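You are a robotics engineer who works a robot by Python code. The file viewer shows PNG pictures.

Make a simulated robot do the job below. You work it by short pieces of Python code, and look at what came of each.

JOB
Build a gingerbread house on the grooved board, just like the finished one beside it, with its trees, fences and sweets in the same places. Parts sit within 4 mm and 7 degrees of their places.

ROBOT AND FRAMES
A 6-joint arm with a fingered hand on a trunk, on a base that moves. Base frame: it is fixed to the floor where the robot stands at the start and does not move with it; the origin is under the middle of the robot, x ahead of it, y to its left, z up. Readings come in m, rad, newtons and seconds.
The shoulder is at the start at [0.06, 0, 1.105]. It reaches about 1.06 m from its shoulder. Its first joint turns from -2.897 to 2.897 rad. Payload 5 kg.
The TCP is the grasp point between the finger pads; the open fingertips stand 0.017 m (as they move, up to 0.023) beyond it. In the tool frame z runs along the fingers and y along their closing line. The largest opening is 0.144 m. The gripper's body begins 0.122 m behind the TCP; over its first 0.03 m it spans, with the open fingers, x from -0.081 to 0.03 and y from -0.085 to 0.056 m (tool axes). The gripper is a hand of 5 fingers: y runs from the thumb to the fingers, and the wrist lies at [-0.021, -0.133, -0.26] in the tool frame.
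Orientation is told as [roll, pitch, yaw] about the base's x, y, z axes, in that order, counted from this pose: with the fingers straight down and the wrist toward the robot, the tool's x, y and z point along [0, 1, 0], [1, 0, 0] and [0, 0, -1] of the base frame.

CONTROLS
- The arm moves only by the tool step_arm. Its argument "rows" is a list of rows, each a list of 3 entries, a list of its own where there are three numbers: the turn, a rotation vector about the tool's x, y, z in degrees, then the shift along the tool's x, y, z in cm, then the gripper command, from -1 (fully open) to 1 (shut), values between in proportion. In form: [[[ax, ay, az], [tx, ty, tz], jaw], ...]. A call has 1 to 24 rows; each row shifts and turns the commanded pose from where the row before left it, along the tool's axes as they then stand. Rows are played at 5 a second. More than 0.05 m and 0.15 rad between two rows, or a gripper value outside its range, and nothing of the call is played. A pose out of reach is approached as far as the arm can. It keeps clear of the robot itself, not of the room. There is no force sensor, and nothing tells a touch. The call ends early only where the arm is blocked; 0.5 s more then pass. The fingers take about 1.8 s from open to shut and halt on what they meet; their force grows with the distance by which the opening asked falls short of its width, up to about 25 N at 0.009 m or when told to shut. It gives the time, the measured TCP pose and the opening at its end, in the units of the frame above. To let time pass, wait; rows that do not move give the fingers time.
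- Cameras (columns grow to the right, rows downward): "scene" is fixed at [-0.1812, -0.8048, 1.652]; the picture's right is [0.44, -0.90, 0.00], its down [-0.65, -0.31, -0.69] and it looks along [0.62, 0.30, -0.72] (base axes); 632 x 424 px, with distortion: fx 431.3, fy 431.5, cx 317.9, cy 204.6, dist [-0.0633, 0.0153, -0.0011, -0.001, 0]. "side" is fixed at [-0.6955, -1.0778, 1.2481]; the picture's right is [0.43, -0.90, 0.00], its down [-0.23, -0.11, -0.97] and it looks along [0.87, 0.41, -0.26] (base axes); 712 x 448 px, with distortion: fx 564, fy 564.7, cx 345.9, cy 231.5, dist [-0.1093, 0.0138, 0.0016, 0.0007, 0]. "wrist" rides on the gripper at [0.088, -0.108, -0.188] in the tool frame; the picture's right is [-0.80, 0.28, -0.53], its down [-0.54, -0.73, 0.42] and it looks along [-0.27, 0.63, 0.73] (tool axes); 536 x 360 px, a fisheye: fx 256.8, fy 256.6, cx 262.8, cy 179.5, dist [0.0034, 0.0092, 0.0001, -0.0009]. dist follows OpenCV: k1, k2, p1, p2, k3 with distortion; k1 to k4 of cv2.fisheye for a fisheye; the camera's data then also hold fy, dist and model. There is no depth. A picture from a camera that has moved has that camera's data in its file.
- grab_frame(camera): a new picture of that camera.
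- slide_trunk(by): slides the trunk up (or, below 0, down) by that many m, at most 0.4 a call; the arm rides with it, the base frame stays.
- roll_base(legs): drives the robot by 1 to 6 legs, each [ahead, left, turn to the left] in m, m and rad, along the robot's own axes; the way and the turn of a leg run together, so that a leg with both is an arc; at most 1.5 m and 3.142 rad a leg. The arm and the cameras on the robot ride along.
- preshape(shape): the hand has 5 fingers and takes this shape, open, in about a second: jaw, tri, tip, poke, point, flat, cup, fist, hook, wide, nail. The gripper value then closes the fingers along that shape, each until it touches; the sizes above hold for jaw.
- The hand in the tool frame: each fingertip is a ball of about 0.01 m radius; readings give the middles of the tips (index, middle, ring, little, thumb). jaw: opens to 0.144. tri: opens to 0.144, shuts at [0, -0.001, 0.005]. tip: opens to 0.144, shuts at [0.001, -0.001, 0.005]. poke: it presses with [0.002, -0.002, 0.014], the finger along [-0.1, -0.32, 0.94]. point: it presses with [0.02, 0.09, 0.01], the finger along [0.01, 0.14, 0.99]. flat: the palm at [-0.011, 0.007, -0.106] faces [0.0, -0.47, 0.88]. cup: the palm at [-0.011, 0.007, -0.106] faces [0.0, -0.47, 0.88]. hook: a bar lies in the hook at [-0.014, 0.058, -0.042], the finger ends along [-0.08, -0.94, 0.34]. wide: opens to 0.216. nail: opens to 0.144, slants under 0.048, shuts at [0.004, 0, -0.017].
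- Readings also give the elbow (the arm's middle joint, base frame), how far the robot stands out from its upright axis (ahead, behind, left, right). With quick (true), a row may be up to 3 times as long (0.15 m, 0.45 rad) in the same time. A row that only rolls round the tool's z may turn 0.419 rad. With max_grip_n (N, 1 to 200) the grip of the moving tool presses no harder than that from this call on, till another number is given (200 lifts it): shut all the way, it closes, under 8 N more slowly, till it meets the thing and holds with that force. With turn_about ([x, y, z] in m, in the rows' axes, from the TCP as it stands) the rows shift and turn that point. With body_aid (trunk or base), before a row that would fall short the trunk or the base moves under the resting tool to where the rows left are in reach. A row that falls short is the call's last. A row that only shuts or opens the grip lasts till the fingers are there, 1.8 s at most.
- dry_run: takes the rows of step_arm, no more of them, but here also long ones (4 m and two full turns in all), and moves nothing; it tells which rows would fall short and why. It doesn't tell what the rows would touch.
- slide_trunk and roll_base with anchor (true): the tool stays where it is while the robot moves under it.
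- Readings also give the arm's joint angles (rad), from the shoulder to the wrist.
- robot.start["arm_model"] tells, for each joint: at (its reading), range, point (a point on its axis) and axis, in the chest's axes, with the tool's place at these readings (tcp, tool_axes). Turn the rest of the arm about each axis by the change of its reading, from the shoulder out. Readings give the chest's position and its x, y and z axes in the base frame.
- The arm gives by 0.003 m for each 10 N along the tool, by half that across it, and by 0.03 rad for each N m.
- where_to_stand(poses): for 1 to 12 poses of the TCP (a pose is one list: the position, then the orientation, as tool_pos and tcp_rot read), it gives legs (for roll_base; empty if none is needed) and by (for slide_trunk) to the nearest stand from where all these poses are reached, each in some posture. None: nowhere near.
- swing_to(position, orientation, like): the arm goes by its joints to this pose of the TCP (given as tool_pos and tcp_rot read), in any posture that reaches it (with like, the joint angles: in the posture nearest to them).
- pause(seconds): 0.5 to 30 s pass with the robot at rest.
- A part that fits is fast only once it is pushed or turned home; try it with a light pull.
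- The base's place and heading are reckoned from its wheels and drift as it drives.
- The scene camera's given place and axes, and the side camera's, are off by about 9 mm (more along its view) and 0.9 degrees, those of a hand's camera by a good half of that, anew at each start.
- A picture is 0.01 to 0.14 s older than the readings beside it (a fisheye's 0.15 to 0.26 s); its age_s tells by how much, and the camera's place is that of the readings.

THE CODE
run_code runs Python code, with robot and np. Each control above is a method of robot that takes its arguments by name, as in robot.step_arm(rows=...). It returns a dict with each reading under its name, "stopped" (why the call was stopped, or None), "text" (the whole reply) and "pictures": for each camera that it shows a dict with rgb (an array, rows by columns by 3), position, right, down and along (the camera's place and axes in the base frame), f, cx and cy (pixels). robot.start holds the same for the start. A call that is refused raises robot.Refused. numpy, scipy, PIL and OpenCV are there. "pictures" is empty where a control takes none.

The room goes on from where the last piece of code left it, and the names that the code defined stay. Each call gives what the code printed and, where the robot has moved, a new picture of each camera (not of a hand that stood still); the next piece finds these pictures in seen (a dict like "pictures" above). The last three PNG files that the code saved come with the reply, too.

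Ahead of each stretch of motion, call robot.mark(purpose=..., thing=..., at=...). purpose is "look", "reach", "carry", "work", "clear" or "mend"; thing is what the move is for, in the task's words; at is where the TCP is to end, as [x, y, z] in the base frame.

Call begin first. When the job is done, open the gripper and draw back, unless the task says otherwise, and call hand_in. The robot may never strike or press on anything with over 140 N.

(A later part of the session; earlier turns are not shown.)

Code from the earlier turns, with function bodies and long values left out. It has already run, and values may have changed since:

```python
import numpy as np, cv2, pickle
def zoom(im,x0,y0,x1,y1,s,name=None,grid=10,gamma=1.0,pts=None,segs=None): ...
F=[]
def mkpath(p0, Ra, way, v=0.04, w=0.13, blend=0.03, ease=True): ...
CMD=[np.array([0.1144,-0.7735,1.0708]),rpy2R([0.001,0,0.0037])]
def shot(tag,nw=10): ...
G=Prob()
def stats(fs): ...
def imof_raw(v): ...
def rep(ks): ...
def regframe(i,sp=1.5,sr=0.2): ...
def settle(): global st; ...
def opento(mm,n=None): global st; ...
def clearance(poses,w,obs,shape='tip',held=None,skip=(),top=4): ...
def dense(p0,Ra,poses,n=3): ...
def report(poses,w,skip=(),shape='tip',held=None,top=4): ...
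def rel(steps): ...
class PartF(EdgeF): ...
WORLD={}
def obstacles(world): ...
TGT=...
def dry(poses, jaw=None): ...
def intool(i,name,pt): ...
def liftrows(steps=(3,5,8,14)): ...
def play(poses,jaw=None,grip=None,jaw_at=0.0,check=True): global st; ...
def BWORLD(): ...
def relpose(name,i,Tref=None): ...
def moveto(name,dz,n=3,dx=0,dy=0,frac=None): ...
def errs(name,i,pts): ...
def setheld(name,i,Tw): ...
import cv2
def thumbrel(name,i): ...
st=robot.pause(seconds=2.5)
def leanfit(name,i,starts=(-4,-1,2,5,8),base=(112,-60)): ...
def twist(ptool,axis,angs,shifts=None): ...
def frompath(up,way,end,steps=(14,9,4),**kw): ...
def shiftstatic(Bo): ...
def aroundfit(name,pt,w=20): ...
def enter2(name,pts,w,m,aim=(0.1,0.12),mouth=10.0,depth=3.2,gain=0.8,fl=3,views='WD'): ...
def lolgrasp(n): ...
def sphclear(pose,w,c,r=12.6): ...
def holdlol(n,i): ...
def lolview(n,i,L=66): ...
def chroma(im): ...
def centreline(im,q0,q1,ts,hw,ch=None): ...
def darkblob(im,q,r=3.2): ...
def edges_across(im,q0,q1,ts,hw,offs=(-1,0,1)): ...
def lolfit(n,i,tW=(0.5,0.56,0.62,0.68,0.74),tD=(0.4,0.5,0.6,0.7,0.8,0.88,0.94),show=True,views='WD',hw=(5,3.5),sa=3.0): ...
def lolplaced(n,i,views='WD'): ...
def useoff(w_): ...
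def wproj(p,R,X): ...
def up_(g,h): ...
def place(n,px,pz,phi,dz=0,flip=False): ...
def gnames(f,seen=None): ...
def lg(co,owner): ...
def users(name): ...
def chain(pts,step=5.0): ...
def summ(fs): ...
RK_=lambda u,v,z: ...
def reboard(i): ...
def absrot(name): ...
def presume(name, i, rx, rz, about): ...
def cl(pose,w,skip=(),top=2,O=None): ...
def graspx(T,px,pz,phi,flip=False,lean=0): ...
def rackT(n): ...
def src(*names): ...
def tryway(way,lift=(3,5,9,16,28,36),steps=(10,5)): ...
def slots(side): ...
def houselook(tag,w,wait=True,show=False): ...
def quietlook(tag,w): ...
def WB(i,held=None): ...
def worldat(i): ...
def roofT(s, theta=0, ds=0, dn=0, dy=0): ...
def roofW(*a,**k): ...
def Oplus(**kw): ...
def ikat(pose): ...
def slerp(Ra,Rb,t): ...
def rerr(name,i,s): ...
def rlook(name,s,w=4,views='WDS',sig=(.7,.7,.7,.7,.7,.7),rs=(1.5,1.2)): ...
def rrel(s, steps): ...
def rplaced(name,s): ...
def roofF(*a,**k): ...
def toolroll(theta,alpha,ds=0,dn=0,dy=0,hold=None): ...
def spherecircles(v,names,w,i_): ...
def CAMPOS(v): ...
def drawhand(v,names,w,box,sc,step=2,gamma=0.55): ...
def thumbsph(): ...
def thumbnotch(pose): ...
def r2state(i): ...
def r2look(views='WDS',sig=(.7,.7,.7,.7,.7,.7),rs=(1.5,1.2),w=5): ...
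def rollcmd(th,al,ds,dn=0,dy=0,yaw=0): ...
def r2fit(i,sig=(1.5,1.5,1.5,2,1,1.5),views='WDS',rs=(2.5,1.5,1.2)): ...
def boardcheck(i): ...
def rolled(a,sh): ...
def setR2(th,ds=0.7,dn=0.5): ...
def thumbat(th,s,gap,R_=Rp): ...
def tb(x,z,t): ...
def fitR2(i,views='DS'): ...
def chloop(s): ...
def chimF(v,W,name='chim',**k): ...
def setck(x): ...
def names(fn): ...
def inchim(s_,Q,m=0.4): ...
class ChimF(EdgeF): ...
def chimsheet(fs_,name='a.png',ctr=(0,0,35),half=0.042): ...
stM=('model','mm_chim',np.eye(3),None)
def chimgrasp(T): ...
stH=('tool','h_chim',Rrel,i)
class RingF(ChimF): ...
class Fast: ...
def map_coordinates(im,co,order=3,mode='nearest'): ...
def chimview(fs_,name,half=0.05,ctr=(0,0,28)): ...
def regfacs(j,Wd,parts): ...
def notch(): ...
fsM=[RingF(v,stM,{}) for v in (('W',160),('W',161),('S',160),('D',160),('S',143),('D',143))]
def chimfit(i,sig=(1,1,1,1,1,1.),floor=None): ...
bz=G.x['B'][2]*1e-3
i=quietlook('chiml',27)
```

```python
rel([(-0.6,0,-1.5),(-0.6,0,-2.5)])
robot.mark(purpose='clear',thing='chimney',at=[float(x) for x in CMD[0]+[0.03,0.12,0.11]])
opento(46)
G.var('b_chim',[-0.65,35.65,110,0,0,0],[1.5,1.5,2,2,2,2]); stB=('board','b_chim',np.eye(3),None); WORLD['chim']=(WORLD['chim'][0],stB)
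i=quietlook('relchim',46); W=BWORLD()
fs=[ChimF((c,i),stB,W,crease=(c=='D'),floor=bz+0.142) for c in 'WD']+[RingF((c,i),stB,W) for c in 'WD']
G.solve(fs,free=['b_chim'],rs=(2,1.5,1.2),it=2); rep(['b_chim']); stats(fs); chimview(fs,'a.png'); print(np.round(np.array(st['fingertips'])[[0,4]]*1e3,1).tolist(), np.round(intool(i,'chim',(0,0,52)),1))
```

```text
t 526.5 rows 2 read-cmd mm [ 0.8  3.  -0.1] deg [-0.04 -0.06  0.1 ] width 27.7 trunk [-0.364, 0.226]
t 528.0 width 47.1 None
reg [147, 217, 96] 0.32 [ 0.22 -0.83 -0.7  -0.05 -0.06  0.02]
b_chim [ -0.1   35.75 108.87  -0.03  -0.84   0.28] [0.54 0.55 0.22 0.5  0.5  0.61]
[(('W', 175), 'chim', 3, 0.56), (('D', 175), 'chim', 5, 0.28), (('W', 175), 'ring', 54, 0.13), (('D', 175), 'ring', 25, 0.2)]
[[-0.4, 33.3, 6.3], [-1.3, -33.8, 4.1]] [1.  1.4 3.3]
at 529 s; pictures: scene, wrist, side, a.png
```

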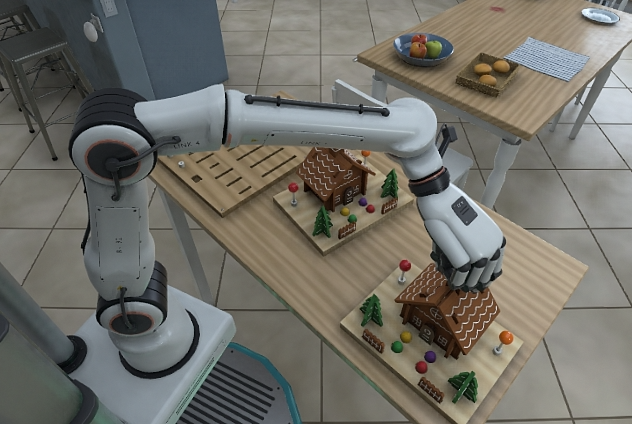

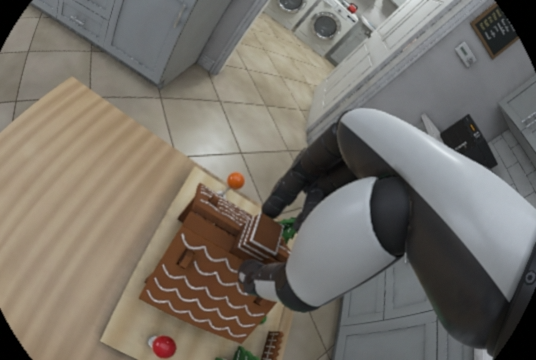

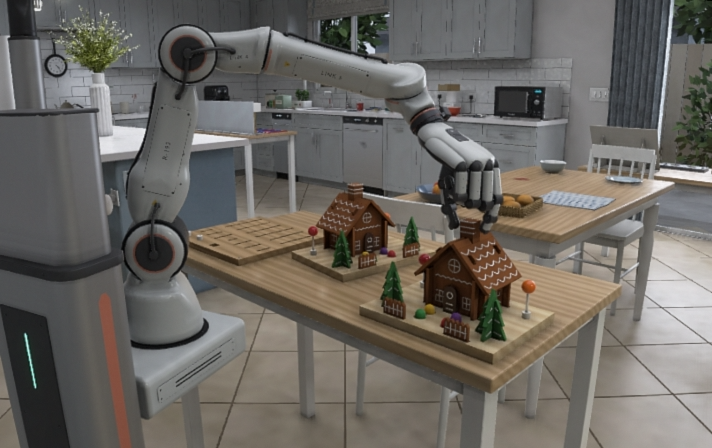

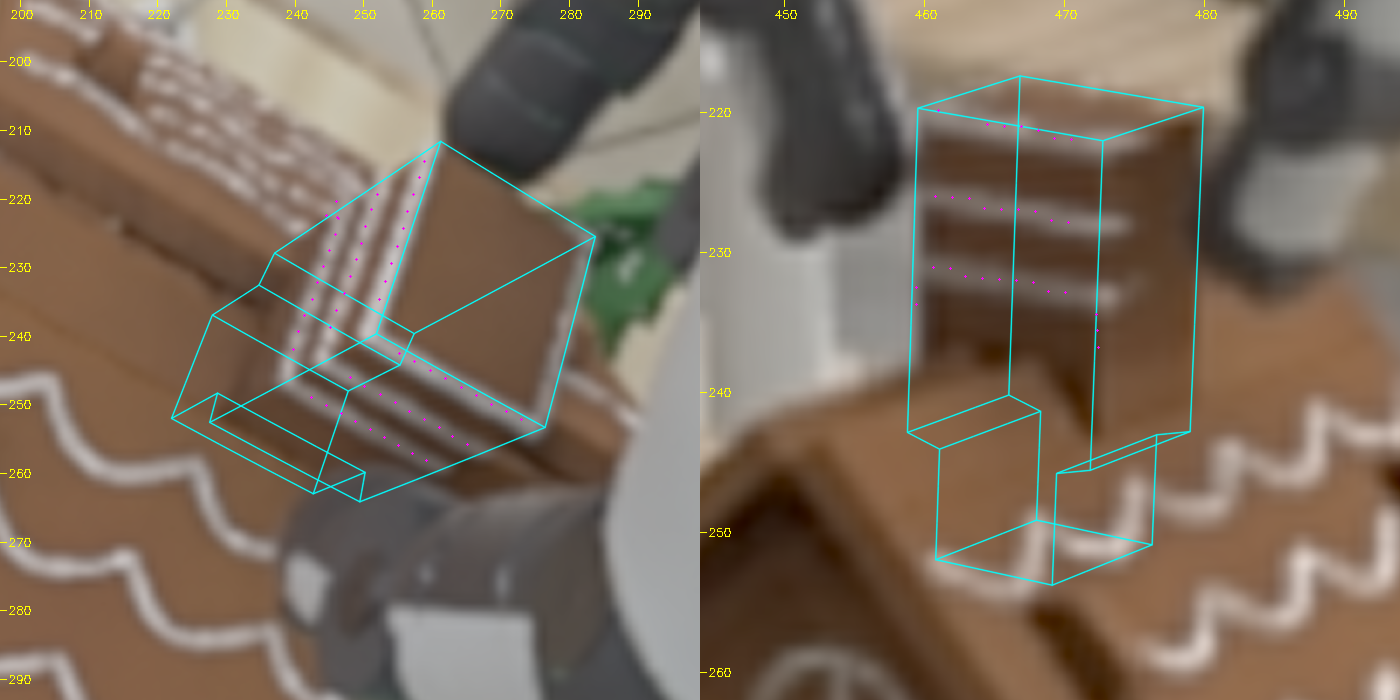

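```python
OBS=obstacles(WORLD)
up=liftrows((4,9,16,25))
goal=(np.array([0.43,-0.68,1.13]),CMD[1])
ps=up+mkpath(up[-1][0],up[-1][1],[goal],v=0.04)
report(ps[:5],46,top=2); print(clearance(dense(ps[4][0],ps[4][1],ps[5:]),144,OBS,'tip',None,(),2)); assert dry(ps,jaw=-1)
robot.mark(purpose='clear',thing='chimney',at=[float(x) for x in goal[0]])
play(ps,jaw=-1.0,jaw_at=5.01/len(ps))
settle(); f=shot('final'); i=len(F)-1; regframe(i,1.2,0.15); f['w']=144
print(boardcheck(i))
zoom(imof_raw(('S',i)),330,235,535,424,5,'a.png',gamma=0.8); zoom(imof_raw(('D',i)),280,170,570,380,4.5,'b.png',gamma=0.8); zoom(imof_raw(('S',i)),265,125,425,260,6.5,'c.png',gamma=0.8);
```

```text
5 rows err 0.0 smin 0.105 step 0.06 q [ 0.87  0.1   0.    1.58 -1.05  1.37  0.83] [(6.5, 'chim', 'thumb', 5), (22.5, 'R1', 'thumb', 0)]
[(61.0, 'chim', 'index', 1), (94.3, 'R2', 'index', 1)]
every row is in reach
t 531.4 rows 11 read-cmd mm [ 3.9  3.1 -1.6] deg [-0.1  -0.04  0.1 ] width 138.7 trunk [-0.364, 0.226]
(array([-0.  ,  0.04,  0.  ,  0.03]), [178, 141])
at 532 s; pictures: scene, wrist, side, a.png, b.png, c.png
```

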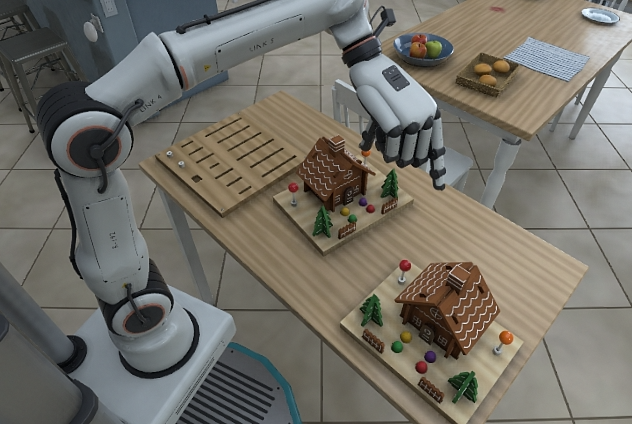

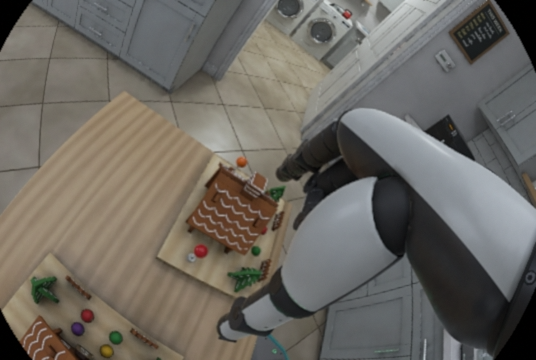

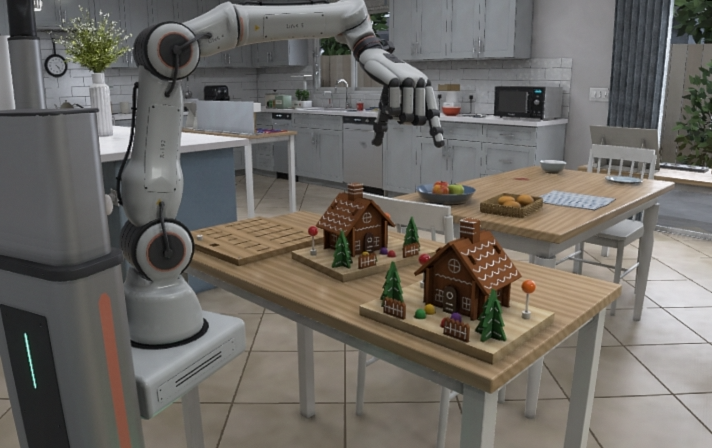

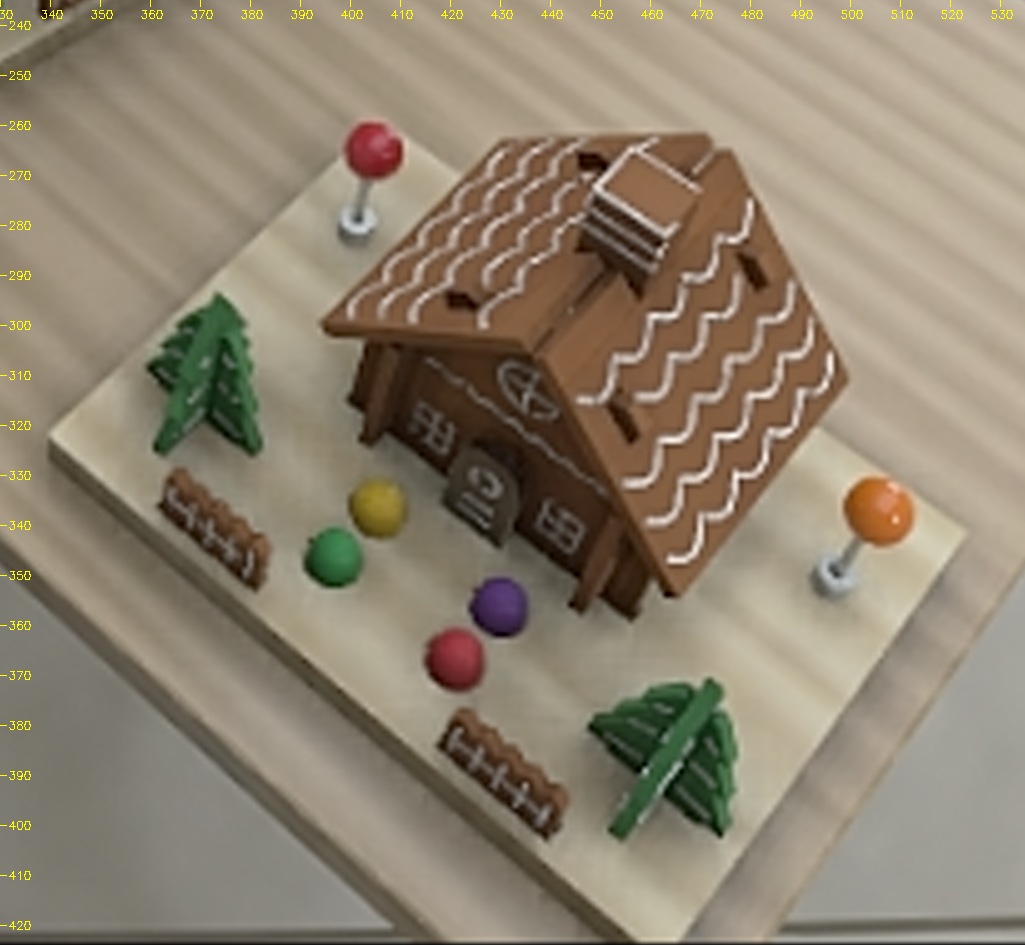

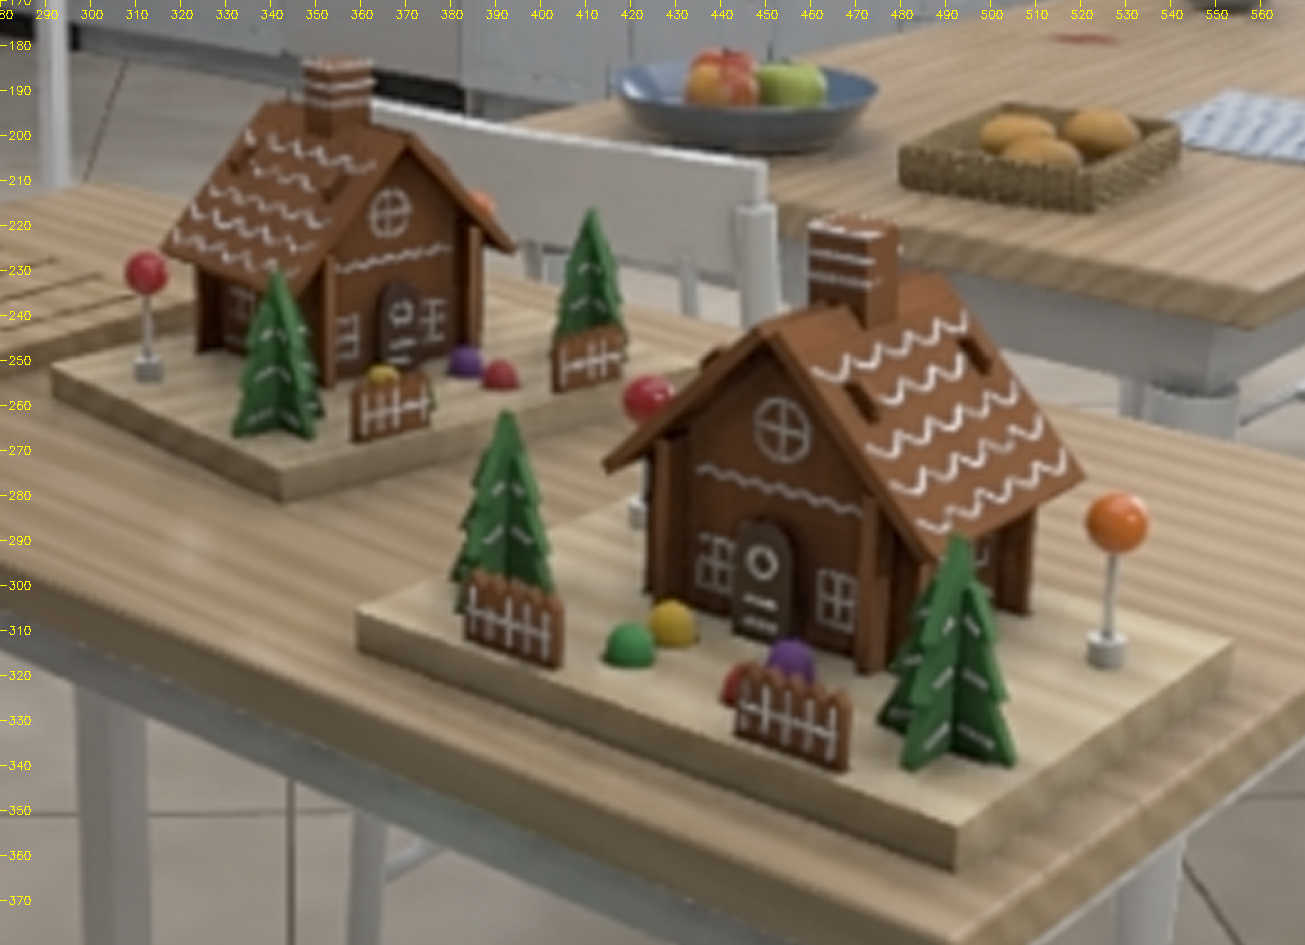

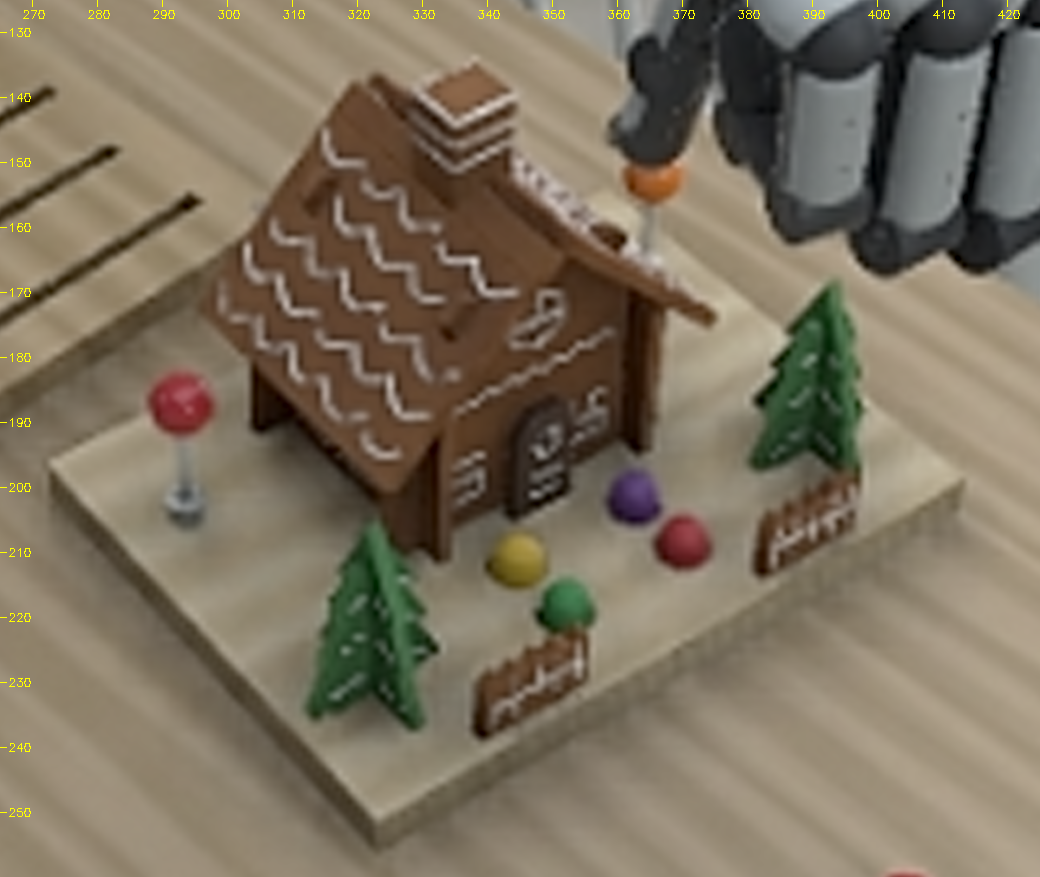

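```python
W=BWORLD()
for n in ('T4','T3','T1','T2','F1','F2','door','G1','G2','W2','R1','R2'):
    k='b_'+n; x0=G.x[k].copy(); G.pr[k]=(x0.copy(),np.array([1.5,1.5,1.5,2,2,2.]))
    fs=[PartF((c,i),n,W) for c in 'SD']; G.solve(fs,free=[k],rs=(1.5,1.2)); T,d,r=relpose(n,i)
    print(n,'off target mm',np.round(d,1),'deg',np.round(r,1),[len(f.res(G.x)) for f in fs]); G.x[k]=x0
fs=[RingF((c,i),stB,W) for c in 'SD']; G.solve(fs,free=['b_chim'],rs=(2,1.5)); rep(['b_chim','mm_chim'])
def shift(v0,v1,box):
    a,b=[cv2.cvtColor(imof_raw(v)[box[1]:box[3],box[0]:box[2]],cv2.COLOR_RGB2GRAY).astype(np.float32) for v in (v0,v1)]
    M=np.eye(2,3,dtype=np.float32); cc,M=cv2.findTransformECC(a,b,M,cv2.MOTION_TRANSLATION,(3,60,1e-5)); return round(cc,3),np.round(M[:,2],2).tolist()
for nm,box in (('sweets',(388,328,440,376)),('red lolli',(394,256,414,286)),('orange lolli',(490,327,515,357))): print(nm,shift(('S',135),('S',i),box))
print('model house',shift(('D',0),('D',i),(305,180,425,275)))
for n in ('gYel','gGrn','gPur','gRed','lolO','lolR'): print(n,np.round(G.x['b_'+n],1))
```

```text
T4 off target mm [ 0.7 -0.3  0.5] deg [-0.2 -0.4  0.1] [19, 30]
T3 off target mm [ 0.5 -0.1  1. ] deg [-0.1 -0.1  0.4] [26, 34]
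T1 off target mm [-0.6  0.3  0.1] deg [-0.2  0.1  0.1] [22, 50]
T2 off target mm [-0.5  0.7  0.3] deg [ 0.3 -0.1  0.8] [35, 62]
F1 off target mm [ 0.4 -0.2  0.7] deg [-0.2 -0.3  0.1] [6, 17]
F2 off target mm [ 0.1 -0.7  0.9] deg [-0.3 -0.2 -1.8] [4, 18]
door off target mm [0.3 0.2 0.8] deg [ 0.3 -1.8 -1.2] [10, 11]
G1 off target mm [-0.7 -0.2  0.7] deg [-0.6  0.4 -0.2] [6, 19]
G2 off target mm [-0.5  0.5  0.7] deg [-0.  -0.  -0.1] [19, 41]
W2 off target mm [ 0.7 -0.3  1.2] deg [-0.2 -0.6  1. ] [26, 42]
R1 off target mm [-0.9 -0.7 -1.4] deg [ 0.  -0.1  0.1] [92, 66]
R2 off target mm [-0.3 -1.3 -0.9] deg [-0.4  0.2  0. ] [114, 111]
b_chim [ -0.66  36.75 108.47  -0.77  -0.29   0.55] [1.5  0.91 0.39 0.96 1.37 1.56]
mm_chim [ -0.85  34.54 110.08   0.15  -0.06   0.42] 0
sweets (0.993, [-0.009999999776482582, 0.029999999329447746])
red lolli (0.917, [-0.07000000029802322, -0.18000000715255737])
orange lolli (0.961, [-0.10000000149011612, -0.17000000178813934])
model house (0.912, [-0.019999999552965164, -0.05000000074505806])
gYel [-30. -46.   0.   0.   0.   0.]
gGrn [-30. -76.   0.   0.   0.   0.]
gPur [ 30. -46.   0.   0.   0.   0.]
gRed [ 30. -76.   0.   0.   0.   0.]
lolO [119.8  55.3  62.5   0.    0.    0. ]
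lolR [-120.2   55.    62.5    0.     0.     0. ]
at 532 s; pictures: none, as the robot has not moved
```

Request:
hand_in()

```text
Handed in.
```

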